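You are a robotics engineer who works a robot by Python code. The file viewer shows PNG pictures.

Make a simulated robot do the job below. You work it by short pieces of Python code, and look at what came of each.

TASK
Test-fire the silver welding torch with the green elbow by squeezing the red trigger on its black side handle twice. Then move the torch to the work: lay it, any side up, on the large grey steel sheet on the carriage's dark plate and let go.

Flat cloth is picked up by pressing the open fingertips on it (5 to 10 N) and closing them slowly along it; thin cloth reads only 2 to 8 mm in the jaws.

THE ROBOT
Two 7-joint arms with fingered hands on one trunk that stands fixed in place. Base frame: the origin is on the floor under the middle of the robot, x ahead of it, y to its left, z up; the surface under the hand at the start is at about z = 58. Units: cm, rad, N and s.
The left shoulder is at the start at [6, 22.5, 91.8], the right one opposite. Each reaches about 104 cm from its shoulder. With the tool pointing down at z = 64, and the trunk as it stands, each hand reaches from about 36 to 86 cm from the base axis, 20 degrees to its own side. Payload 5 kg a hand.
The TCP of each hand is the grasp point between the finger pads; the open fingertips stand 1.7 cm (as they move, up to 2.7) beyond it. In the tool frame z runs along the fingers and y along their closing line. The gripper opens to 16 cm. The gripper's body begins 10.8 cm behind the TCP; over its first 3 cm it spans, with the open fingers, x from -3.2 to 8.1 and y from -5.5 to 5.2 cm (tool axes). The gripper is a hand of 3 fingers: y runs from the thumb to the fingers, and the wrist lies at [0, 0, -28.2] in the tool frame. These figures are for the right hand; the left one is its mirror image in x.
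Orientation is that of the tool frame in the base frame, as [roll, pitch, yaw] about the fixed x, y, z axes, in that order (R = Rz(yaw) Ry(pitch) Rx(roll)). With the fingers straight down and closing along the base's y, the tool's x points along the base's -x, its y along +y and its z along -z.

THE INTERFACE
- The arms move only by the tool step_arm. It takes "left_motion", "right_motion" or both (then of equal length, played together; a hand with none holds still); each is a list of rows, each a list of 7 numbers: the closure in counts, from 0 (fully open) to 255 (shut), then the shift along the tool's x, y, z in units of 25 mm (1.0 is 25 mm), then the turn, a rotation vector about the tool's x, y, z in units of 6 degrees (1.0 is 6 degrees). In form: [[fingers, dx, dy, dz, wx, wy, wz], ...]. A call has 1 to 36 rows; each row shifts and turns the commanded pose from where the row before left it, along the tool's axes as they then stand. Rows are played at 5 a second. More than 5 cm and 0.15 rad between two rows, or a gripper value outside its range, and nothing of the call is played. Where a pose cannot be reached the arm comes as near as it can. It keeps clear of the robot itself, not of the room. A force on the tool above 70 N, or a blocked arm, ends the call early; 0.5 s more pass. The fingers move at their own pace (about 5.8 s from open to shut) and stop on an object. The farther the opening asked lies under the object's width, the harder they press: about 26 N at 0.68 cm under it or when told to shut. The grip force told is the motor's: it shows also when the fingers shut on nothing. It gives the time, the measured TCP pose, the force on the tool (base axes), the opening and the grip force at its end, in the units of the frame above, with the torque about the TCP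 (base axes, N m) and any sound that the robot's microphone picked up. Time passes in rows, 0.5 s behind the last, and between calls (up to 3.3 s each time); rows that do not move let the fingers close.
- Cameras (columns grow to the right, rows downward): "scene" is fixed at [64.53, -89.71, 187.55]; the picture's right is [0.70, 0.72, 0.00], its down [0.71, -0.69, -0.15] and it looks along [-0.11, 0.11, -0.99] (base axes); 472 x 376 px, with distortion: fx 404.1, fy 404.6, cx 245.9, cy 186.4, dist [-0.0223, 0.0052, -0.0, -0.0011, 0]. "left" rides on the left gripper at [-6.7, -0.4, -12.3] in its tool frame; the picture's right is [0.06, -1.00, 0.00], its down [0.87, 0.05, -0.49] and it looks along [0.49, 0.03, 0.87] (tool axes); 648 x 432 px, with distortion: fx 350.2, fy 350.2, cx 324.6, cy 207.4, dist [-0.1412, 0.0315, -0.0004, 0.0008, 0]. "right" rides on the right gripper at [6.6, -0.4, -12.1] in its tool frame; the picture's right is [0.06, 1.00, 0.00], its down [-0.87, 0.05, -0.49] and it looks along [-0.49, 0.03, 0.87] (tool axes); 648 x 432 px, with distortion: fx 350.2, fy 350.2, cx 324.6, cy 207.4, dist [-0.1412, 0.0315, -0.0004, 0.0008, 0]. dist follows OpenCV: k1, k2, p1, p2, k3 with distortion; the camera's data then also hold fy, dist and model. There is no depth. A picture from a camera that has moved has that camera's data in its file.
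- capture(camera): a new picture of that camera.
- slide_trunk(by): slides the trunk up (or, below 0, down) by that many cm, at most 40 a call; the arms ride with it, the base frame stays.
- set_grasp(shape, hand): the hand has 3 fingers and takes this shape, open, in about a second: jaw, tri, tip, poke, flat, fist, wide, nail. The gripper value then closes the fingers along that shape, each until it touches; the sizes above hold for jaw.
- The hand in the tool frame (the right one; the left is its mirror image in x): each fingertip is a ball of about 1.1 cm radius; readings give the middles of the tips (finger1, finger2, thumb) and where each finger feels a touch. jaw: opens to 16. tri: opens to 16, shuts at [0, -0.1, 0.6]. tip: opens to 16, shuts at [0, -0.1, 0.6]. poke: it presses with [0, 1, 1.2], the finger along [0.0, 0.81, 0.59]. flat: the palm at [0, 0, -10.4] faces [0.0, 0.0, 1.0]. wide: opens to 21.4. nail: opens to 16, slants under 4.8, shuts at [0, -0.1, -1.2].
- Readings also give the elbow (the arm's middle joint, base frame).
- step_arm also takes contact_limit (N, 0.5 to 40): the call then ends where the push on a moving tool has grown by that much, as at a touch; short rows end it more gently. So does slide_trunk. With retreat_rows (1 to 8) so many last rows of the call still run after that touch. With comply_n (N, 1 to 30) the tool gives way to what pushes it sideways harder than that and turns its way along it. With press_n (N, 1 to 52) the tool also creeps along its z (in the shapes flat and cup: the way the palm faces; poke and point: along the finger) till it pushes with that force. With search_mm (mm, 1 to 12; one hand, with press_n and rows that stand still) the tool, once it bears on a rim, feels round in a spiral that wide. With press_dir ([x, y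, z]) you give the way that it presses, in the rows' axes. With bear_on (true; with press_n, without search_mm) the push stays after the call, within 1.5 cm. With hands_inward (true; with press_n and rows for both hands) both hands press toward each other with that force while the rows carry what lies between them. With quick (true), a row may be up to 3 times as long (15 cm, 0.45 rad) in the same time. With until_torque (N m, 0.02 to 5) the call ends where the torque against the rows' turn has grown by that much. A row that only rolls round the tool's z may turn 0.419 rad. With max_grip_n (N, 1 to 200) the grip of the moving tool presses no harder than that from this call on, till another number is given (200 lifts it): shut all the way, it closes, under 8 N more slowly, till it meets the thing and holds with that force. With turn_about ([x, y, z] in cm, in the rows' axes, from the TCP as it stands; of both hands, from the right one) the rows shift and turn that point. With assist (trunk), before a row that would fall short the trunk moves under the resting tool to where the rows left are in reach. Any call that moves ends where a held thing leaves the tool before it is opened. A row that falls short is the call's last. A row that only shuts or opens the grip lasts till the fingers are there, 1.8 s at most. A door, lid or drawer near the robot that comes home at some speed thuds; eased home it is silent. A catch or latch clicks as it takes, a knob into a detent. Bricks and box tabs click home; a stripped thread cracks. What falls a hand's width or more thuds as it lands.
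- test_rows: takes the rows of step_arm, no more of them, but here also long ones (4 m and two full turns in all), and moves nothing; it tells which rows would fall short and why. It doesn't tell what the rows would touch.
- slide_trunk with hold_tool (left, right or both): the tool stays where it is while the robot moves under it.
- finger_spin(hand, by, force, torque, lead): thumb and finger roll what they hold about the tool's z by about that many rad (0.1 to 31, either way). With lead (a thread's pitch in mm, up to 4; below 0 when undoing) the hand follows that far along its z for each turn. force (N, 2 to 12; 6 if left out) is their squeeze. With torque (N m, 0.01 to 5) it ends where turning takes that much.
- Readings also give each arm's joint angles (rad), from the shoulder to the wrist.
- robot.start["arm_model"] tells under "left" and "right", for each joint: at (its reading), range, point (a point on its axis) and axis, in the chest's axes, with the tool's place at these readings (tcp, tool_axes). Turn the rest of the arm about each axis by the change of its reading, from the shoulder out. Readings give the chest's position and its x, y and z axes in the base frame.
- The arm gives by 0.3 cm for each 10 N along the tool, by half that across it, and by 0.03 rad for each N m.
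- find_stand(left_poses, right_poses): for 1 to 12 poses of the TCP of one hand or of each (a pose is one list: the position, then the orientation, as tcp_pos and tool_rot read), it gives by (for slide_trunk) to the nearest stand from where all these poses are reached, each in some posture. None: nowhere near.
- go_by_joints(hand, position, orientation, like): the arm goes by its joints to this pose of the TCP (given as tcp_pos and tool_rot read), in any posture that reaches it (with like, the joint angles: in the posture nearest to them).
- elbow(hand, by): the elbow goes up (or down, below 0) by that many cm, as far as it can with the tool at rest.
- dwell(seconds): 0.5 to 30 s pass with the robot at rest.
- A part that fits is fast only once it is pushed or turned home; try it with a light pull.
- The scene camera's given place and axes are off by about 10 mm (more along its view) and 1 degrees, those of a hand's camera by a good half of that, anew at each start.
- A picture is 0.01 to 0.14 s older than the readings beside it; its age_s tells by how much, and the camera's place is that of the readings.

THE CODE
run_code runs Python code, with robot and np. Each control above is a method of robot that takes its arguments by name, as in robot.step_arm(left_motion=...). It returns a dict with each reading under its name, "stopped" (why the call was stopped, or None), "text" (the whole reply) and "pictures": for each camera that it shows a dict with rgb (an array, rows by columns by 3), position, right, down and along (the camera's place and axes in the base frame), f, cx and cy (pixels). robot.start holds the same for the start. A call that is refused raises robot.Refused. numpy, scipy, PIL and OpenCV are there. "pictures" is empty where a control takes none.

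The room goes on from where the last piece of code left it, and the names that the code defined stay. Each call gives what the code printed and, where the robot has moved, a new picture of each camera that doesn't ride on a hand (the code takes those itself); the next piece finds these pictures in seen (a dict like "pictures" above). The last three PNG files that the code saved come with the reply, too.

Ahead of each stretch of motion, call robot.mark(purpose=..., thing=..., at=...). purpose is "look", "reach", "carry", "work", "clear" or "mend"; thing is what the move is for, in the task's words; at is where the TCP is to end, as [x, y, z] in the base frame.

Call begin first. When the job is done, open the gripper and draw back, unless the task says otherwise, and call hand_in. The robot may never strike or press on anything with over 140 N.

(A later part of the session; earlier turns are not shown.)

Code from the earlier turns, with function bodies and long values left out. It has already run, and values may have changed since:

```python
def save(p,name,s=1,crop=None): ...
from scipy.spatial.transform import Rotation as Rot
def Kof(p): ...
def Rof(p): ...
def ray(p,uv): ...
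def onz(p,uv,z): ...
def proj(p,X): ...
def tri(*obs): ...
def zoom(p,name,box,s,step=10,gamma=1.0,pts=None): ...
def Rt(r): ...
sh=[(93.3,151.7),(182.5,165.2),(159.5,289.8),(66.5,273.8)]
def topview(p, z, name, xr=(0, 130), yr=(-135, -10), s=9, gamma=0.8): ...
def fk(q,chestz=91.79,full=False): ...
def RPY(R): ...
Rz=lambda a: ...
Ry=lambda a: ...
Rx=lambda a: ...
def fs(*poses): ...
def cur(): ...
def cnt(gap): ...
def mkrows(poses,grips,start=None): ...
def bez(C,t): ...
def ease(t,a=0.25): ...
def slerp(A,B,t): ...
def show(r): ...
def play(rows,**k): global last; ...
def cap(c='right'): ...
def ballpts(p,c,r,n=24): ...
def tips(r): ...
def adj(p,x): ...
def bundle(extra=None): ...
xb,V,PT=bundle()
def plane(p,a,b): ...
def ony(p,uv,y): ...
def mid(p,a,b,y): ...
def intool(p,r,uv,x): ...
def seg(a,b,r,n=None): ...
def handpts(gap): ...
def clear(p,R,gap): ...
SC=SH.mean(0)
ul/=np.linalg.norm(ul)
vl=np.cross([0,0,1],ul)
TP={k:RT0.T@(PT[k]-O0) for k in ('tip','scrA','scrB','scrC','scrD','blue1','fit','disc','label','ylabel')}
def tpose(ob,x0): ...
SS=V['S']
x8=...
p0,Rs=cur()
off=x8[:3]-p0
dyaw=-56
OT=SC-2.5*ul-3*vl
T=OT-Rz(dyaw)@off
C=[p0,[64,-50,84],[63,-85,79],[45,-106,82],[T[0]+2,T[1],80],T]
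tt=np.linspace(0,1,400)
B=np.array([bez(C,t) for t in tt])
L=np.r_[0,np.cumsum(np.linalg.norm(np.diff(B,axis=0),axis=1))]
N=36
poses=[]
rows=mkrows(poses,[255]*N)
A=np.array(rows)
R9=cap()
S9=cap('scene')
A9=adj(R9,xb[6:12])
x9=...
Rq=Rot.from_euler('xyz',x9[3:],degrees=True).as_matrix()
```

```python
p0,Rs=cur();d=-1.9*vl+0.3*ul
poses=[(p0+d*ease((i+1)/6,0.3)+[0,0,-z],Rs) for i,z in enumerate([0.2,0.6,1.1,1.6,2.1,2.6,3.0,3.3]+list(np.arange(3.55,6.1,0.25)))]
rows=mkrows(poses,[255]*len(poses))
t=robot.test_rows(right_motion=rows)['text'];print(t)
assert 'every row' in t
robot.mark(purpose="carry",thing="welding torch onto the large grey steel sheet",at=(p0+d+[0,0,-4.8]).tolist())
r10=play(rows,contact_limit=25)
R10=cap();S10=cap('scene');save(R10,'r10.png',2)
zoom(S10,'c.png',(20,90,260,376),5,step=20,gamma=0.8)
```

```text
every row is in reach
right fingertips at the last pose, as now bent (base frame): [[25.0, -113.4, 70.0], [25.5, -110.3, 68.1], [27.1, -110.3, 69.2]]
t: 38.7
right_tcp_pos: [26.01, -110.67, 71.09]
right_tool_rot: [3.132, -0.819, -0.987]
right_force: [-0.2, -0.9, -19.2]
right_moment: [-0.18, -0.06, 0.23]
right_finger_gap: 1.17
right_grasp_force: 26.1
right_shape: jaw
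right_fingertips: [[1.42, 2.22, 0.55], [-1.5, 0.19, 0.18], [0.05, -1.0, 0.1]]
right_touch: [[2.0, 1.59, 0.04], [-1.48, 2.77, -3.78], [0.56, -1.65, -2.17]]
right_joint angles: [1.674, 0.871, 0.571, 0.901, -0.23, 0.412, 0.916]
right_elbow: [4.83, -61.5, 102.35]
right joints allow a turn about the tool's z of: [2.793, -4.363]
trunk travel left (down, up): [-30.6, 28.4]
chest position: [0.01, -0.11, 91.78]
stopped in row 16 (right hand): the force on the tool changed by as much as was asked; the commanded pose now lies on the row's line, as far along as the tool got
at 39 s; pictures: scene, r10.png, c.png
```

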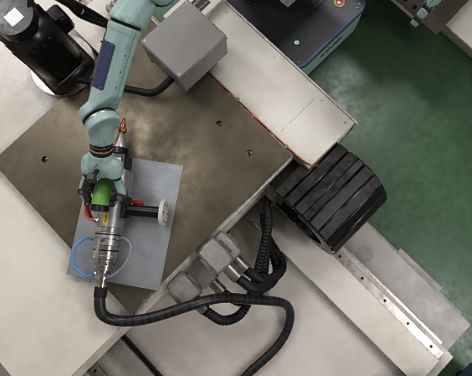

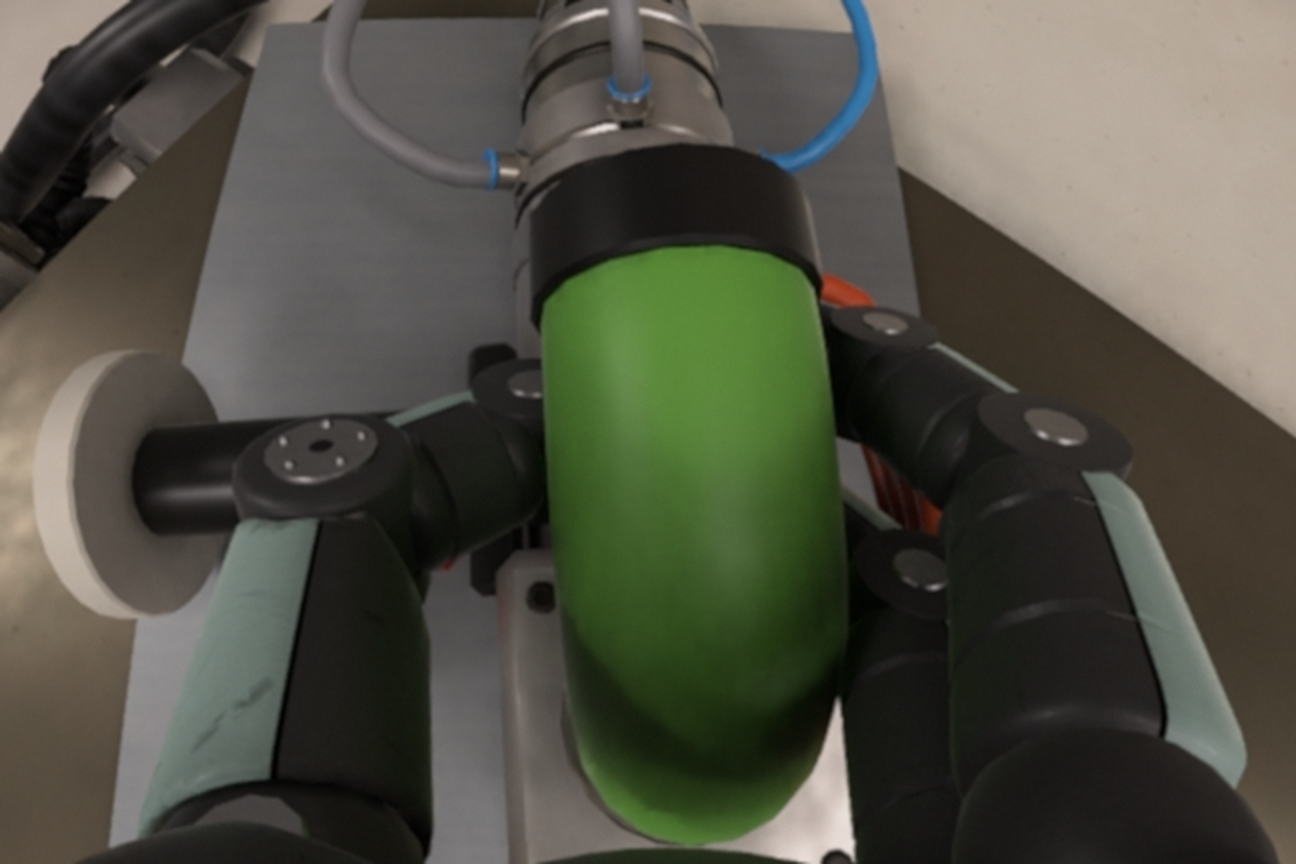

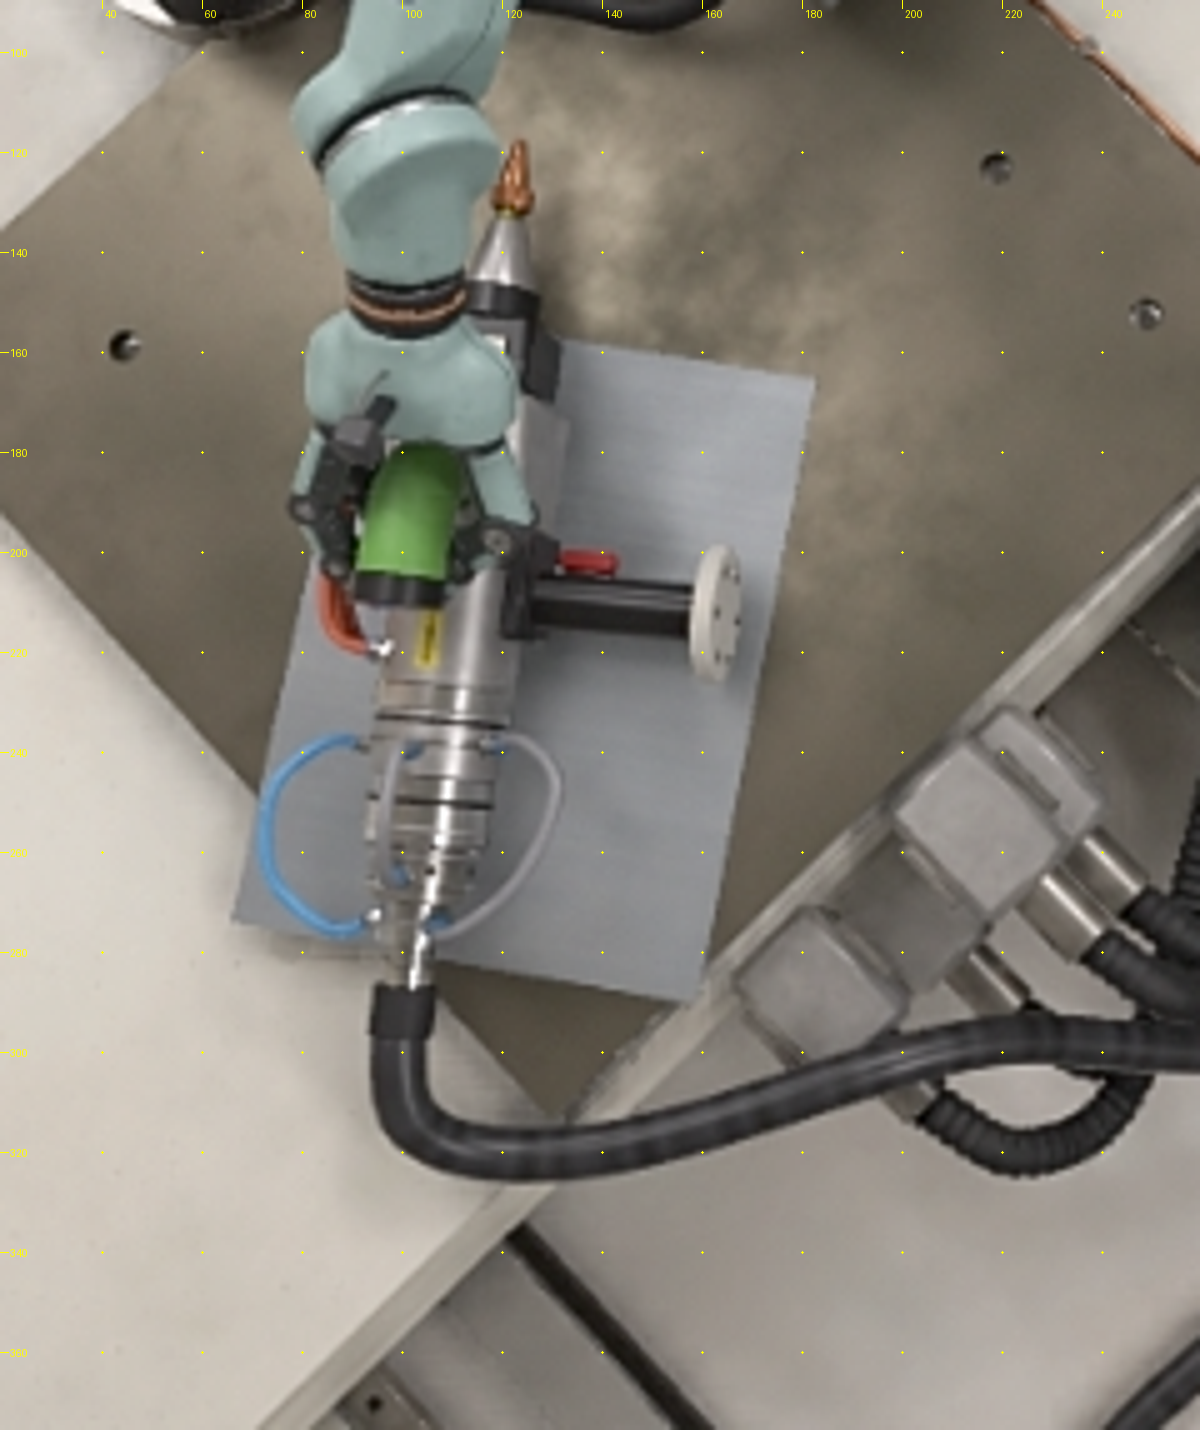

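```python
p0,Rs=cur();d=0.55*vl+np.array([0,0,-0.7])
robot.mark(purpose="carry",thing="welding torch onto the large grey steel sheet",at=(p0+d).tolist())
poses=[(p0+d*s,Rs) for s in (0.25,0.55,0.82,1)]
r11=play(mkrows(poses,[255]*4))
R11=cap();S11=cap('scene');save(R11,'r11.png',2)
zoom(S11,'c.png',(20,90,260,376),5,step=20,gamma=0.8)
```

```text
t: 39.8
right_tcp_pos: [26.1, -110.71, 71.01]
right_tool_rot: [3.128, -0.825, -0.984]
right_force: [-3.0, -2.7, -12.7]
right_moment: [0.07, -0.03, 0.34]
right_finger_gap: 1.16
right_grasp_force: 26.2
right_shape: jaw
right_fingertips: [[1.42, 2.22, 0.55], [-1.5, 0.19, 0.18], [-0.02, -0.85, 0.08]]
right_touch: [[1.87, 1.78, 0.04], [-1.46, 2.91, -3.9], [0.5, -1.57, -2.28]]
right_joint angles: [1.674, 0.869, 0.571, 0.916, -0.227, 0.393, 0.92]
right_elbow: [4.56, -61.43, 102.75]
right joints allow a turn about the tool's z of: [2.793, -4.363]
trunk travel left (down, up): [-30.6, 28.4]
chest position: [-0.01, -0.07, 91.81]
at 40 s; pictures: scene, r11.png, c.png
```

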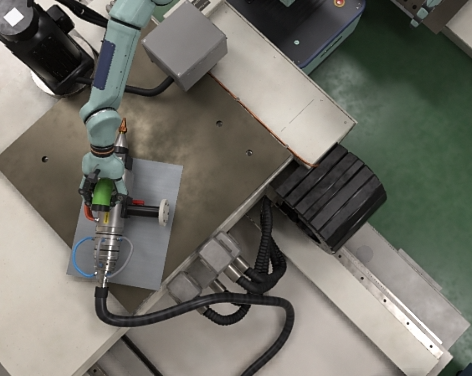

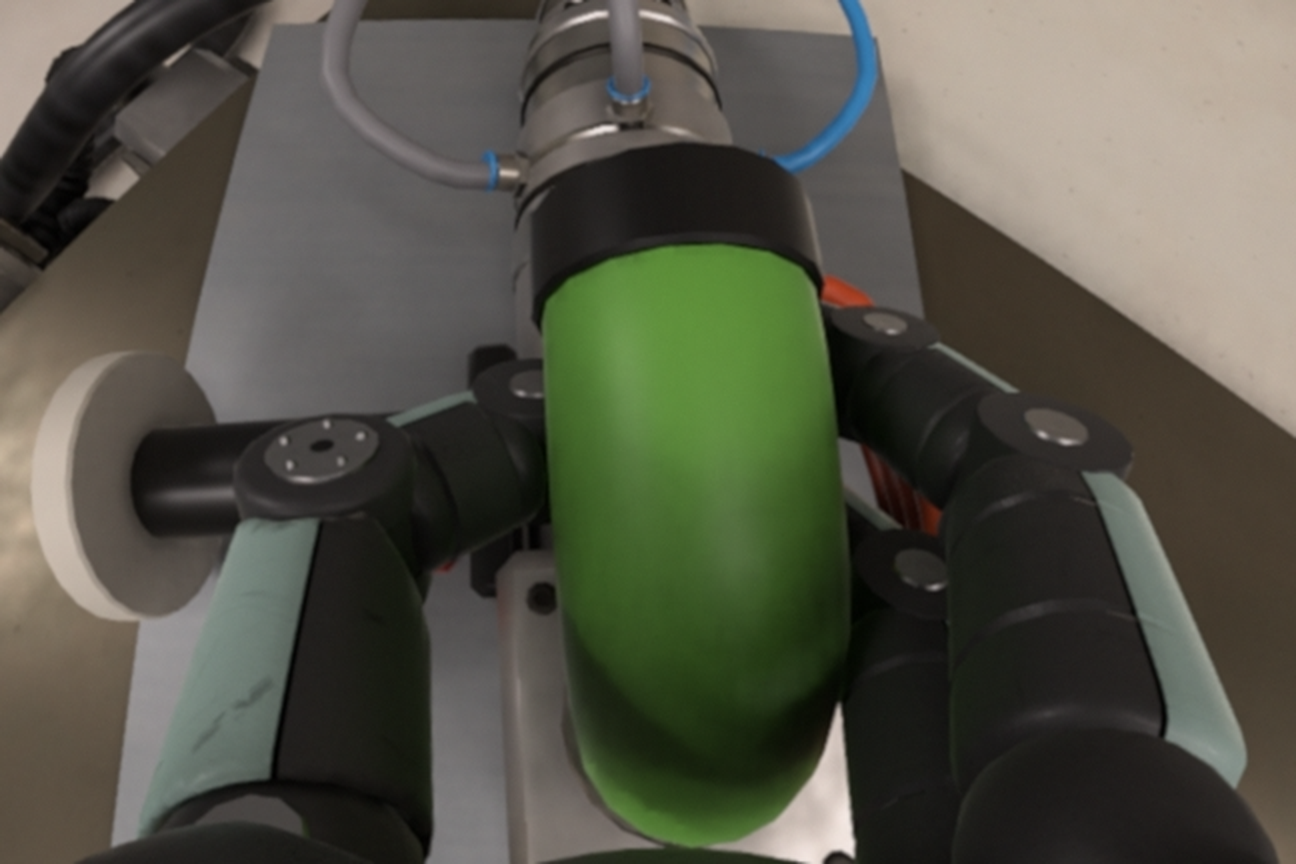

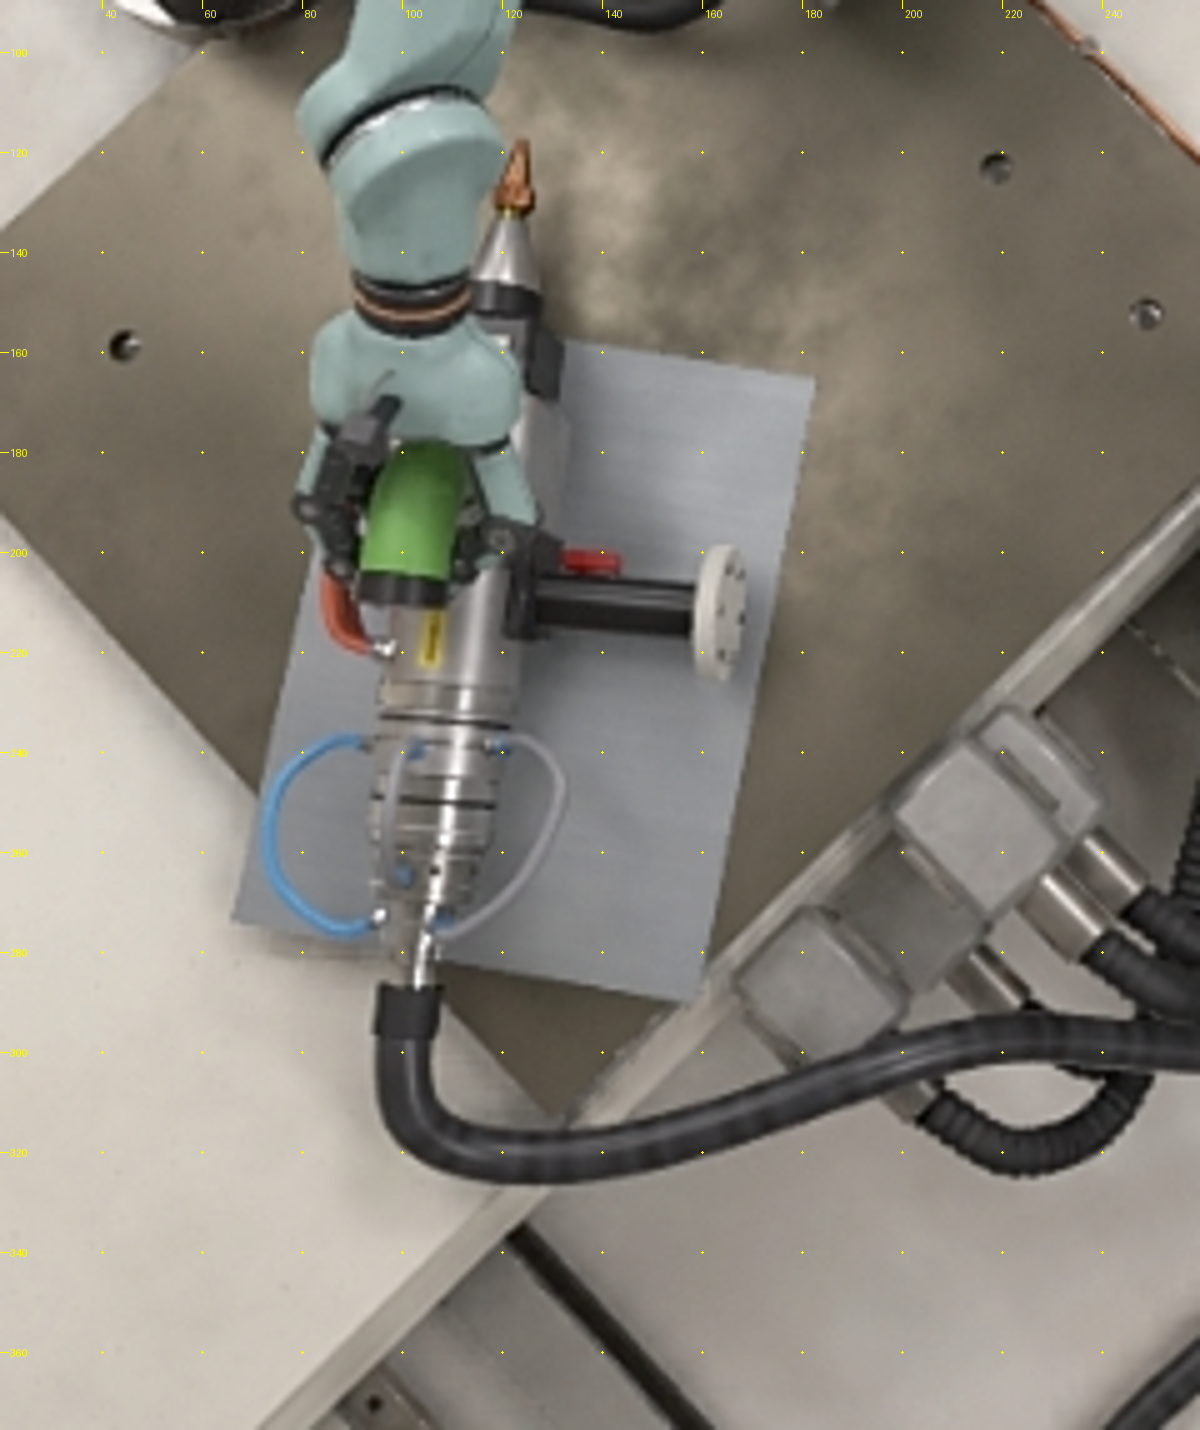

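```python
p0,Rs=cur();d=0.6*vl+np.array([0,0,-0.2]);N=13
robot.mark(purpose="clear",thing="welding torch on the steel sheet",at=(p0+d).tolist())
poses=[(p0+d*min(1,(i+1)/4),Rs) for i in range(N)]
gaps=[0.6,1.0,1.4,1.9,2.45,3.0,3.55,4.1,4.65,5.2,5.75,6.3,6.8]
r12=play(mkrows(poses,[cnt(g) for g in gaps]))
R12=cap();S12=cap('scene');save(R12,'r12.png',2)
zoom(S12,'c.png',(20,90,260,376),5,step=20,gamma=0.8)
```

```text
t: 43.5
right_tcp_pos: [27.06, -110.17, 70.35]
right_tool_rot: [3.137, -0.821, -0.982]
right_force: [-0.3, -0.9, 1.0]
right_mean force: [-0.25, 0.08, 0.45]
right_moment: [0.02, -0.03, 0.01]
right_finger_gap: 6.76
right_grasp_force: 0.1
right_shape: jaw
right_fingertips: [[1.53, 4.35, 0.6], [-1.5, 4.4, 0.53], [0.02, -4.56, 0.48]]
right_joint angles: [1.665, 0.88, 0.571, 0.918, -0.222, 0.386, 0.92]
right_elbow: [5.03, -61.45, 101.93]
right joints allow a turn about the tool's z of: [2.793, -4.363]
trunk travel left (down, up): [-30.6, 28.4]
chest position: [0.03, 0.05, 91.72]
at 44 s; pictures: scene, r12.png, c.png
```

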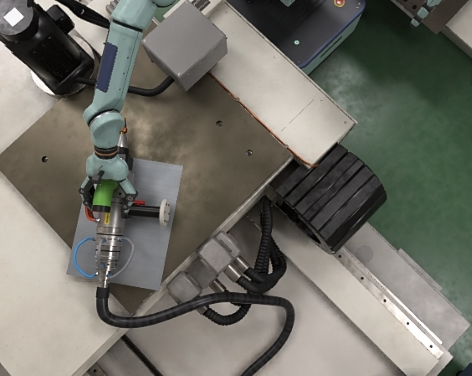

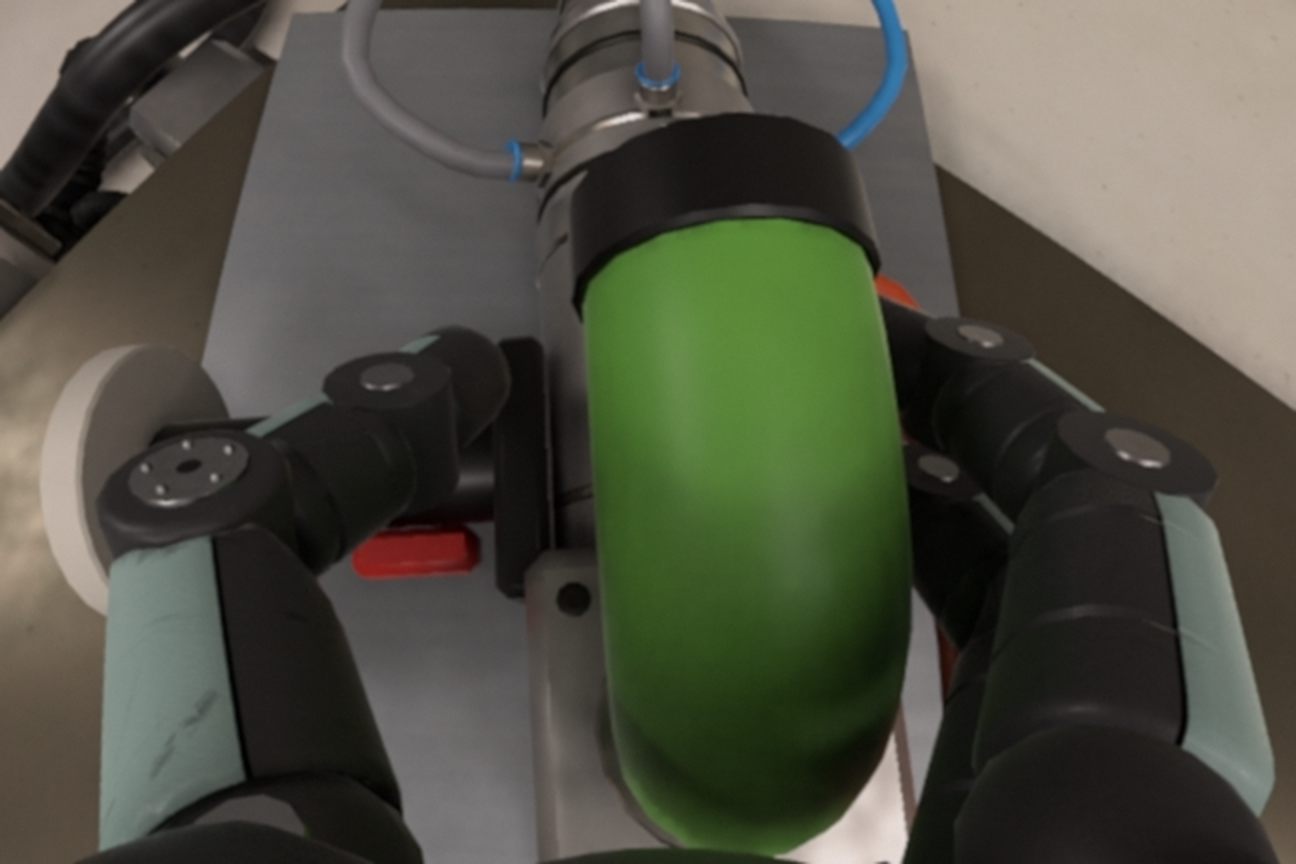

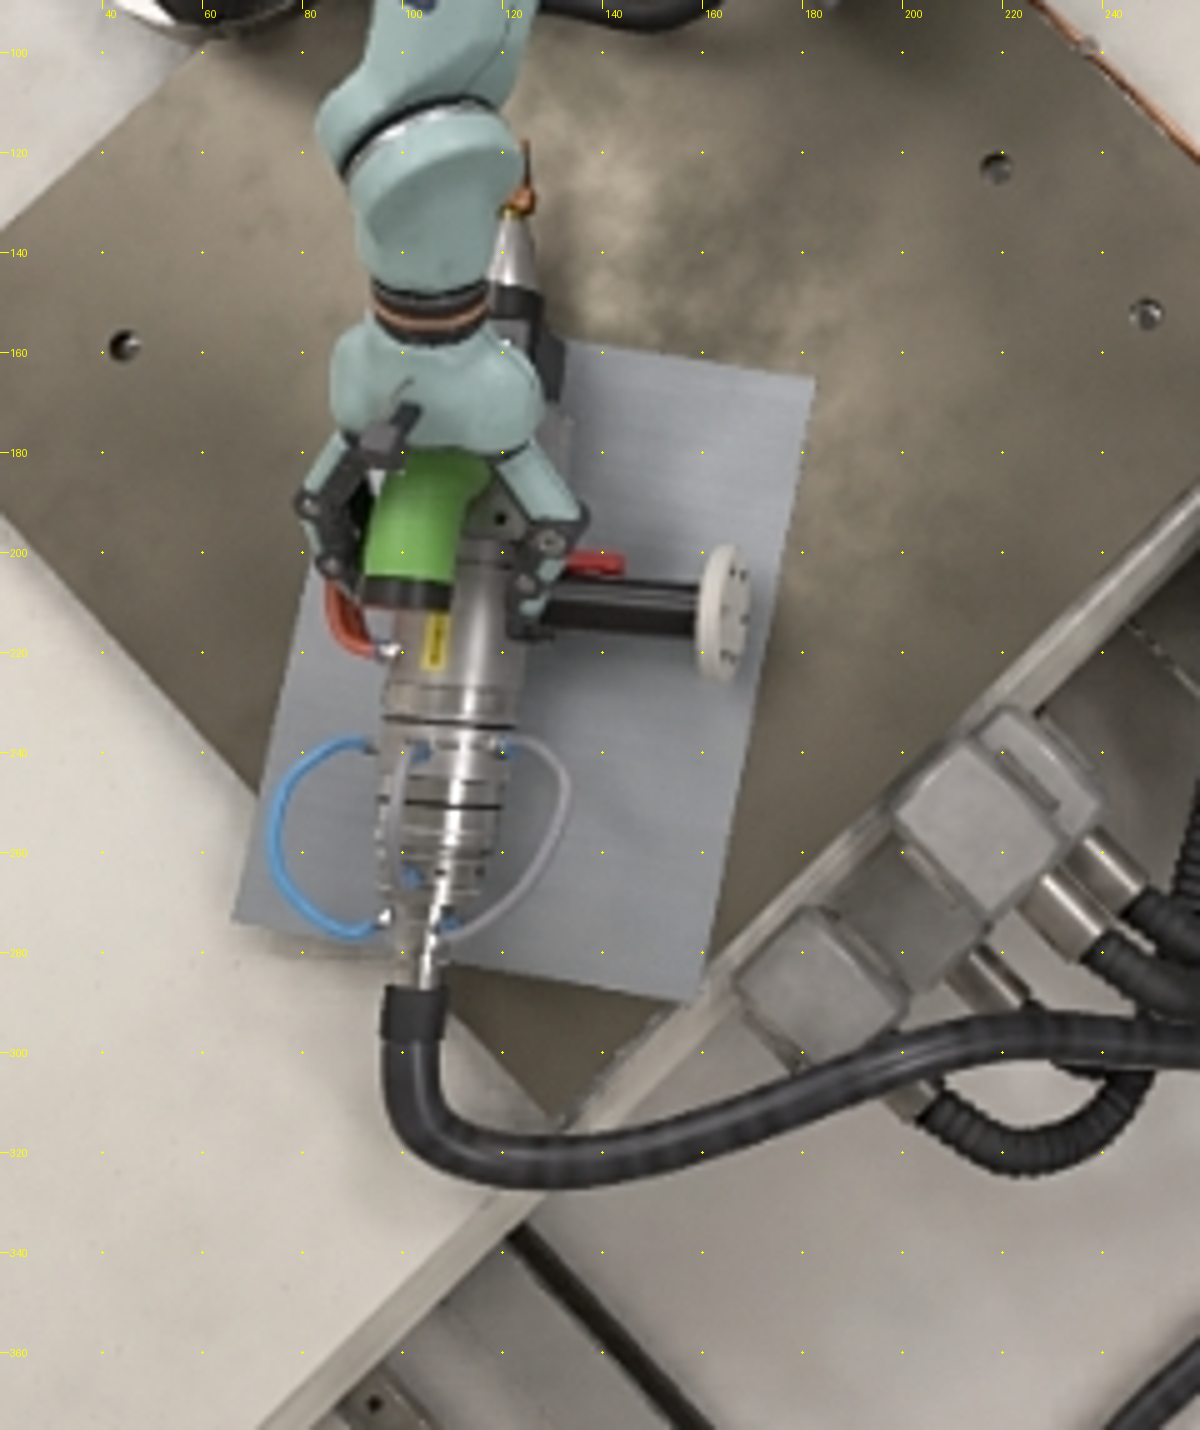

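```python
p0,Rs=cur();N=16
E=p0-13*ul+np.array([0,0,19])
poses=[]
for i in range(N):
    s=ease((i)/(N-1),0.35)
    poses.append((bez([p0,p0-2.5*ul+[0,0,8],E],s)-0.9*vl*min(1,(i+1)/3),Rs))
gaps=[min(16,6.8+0.58*(i+1)) for i in range(N)]
rows=mkrows(poses,[cnt(g) for g in gaps])
t=robot.test_rows(right_motion=rows)['text'];print(t);assert 'every row' in t
robot.mark(purpose="clear",thing="welding torch on the steel sheet",at=poses[-1][0].tolist())
r13=play(rows)
R13=cap();S13=cap('scene');save(R13,'r13.png',2);save(S13,'s13.png',3)
```

```text
every row is in reach
right fingertips at the last pose, as now bent (base frame): [[15.7, -103.9, 90.0], [14.5, -102.2, 87.8], [22.5, -98.0, 89.0]]
t: 47.4
right_tcp_pos: [18.49, -100.08, 89.27]
right_tool_rot: [3.138, -0.822, -0.982]
right_force: [0.2, 0.3, -0.5]
right_moment: [-0.02, -0.02, 0.02]
right_finger_gap: 14.29
right_grasp_force: 0.1
right_shape: jaw
right_fingertips: [[1.54, 8.62, 0.6], [-1.53, 8.48, 0.57], [0.03, -8.54, 0.48]]
right_joint angles: [2.161, 0.4, 0.881, 1.405, 0.021, 0.456, 0.749]
right_elbow: [-1.46, -50.2, 120.13]
right joints allow a turn about the tool's z of: [2.793, -3.84]
trunk travel left (down, up): [-30.6, 28.4]
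chest position: [0.03, 0.05, 91.75]
at 47 s; pictures: scene, r13.png, s13.png
```

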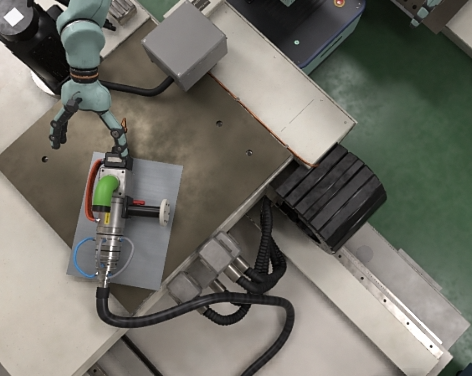

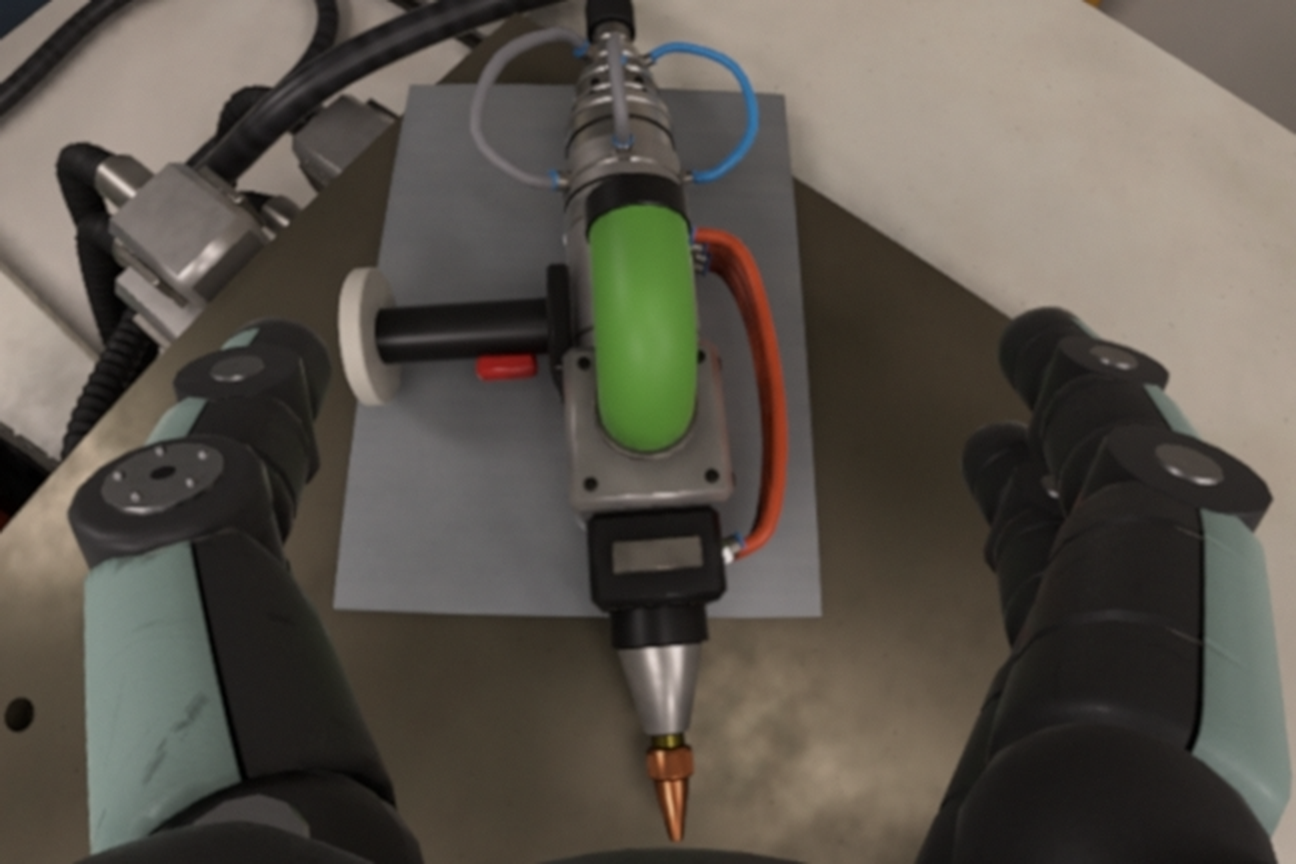

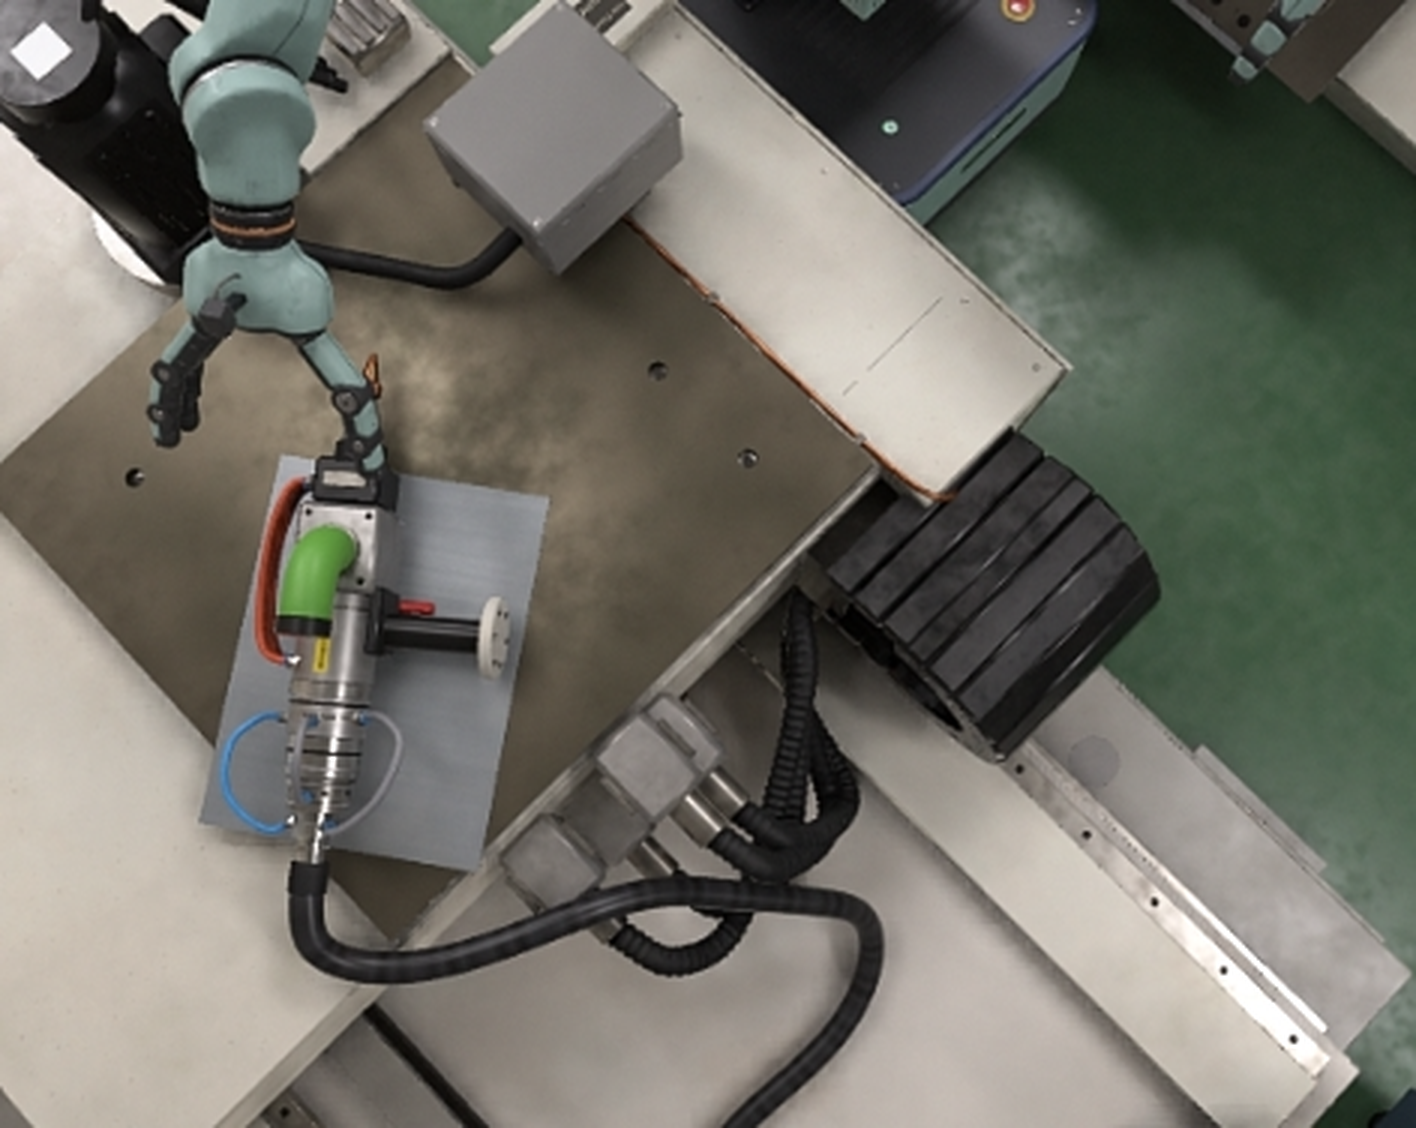

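Request:
hand_in()

```text
Handed in.
```

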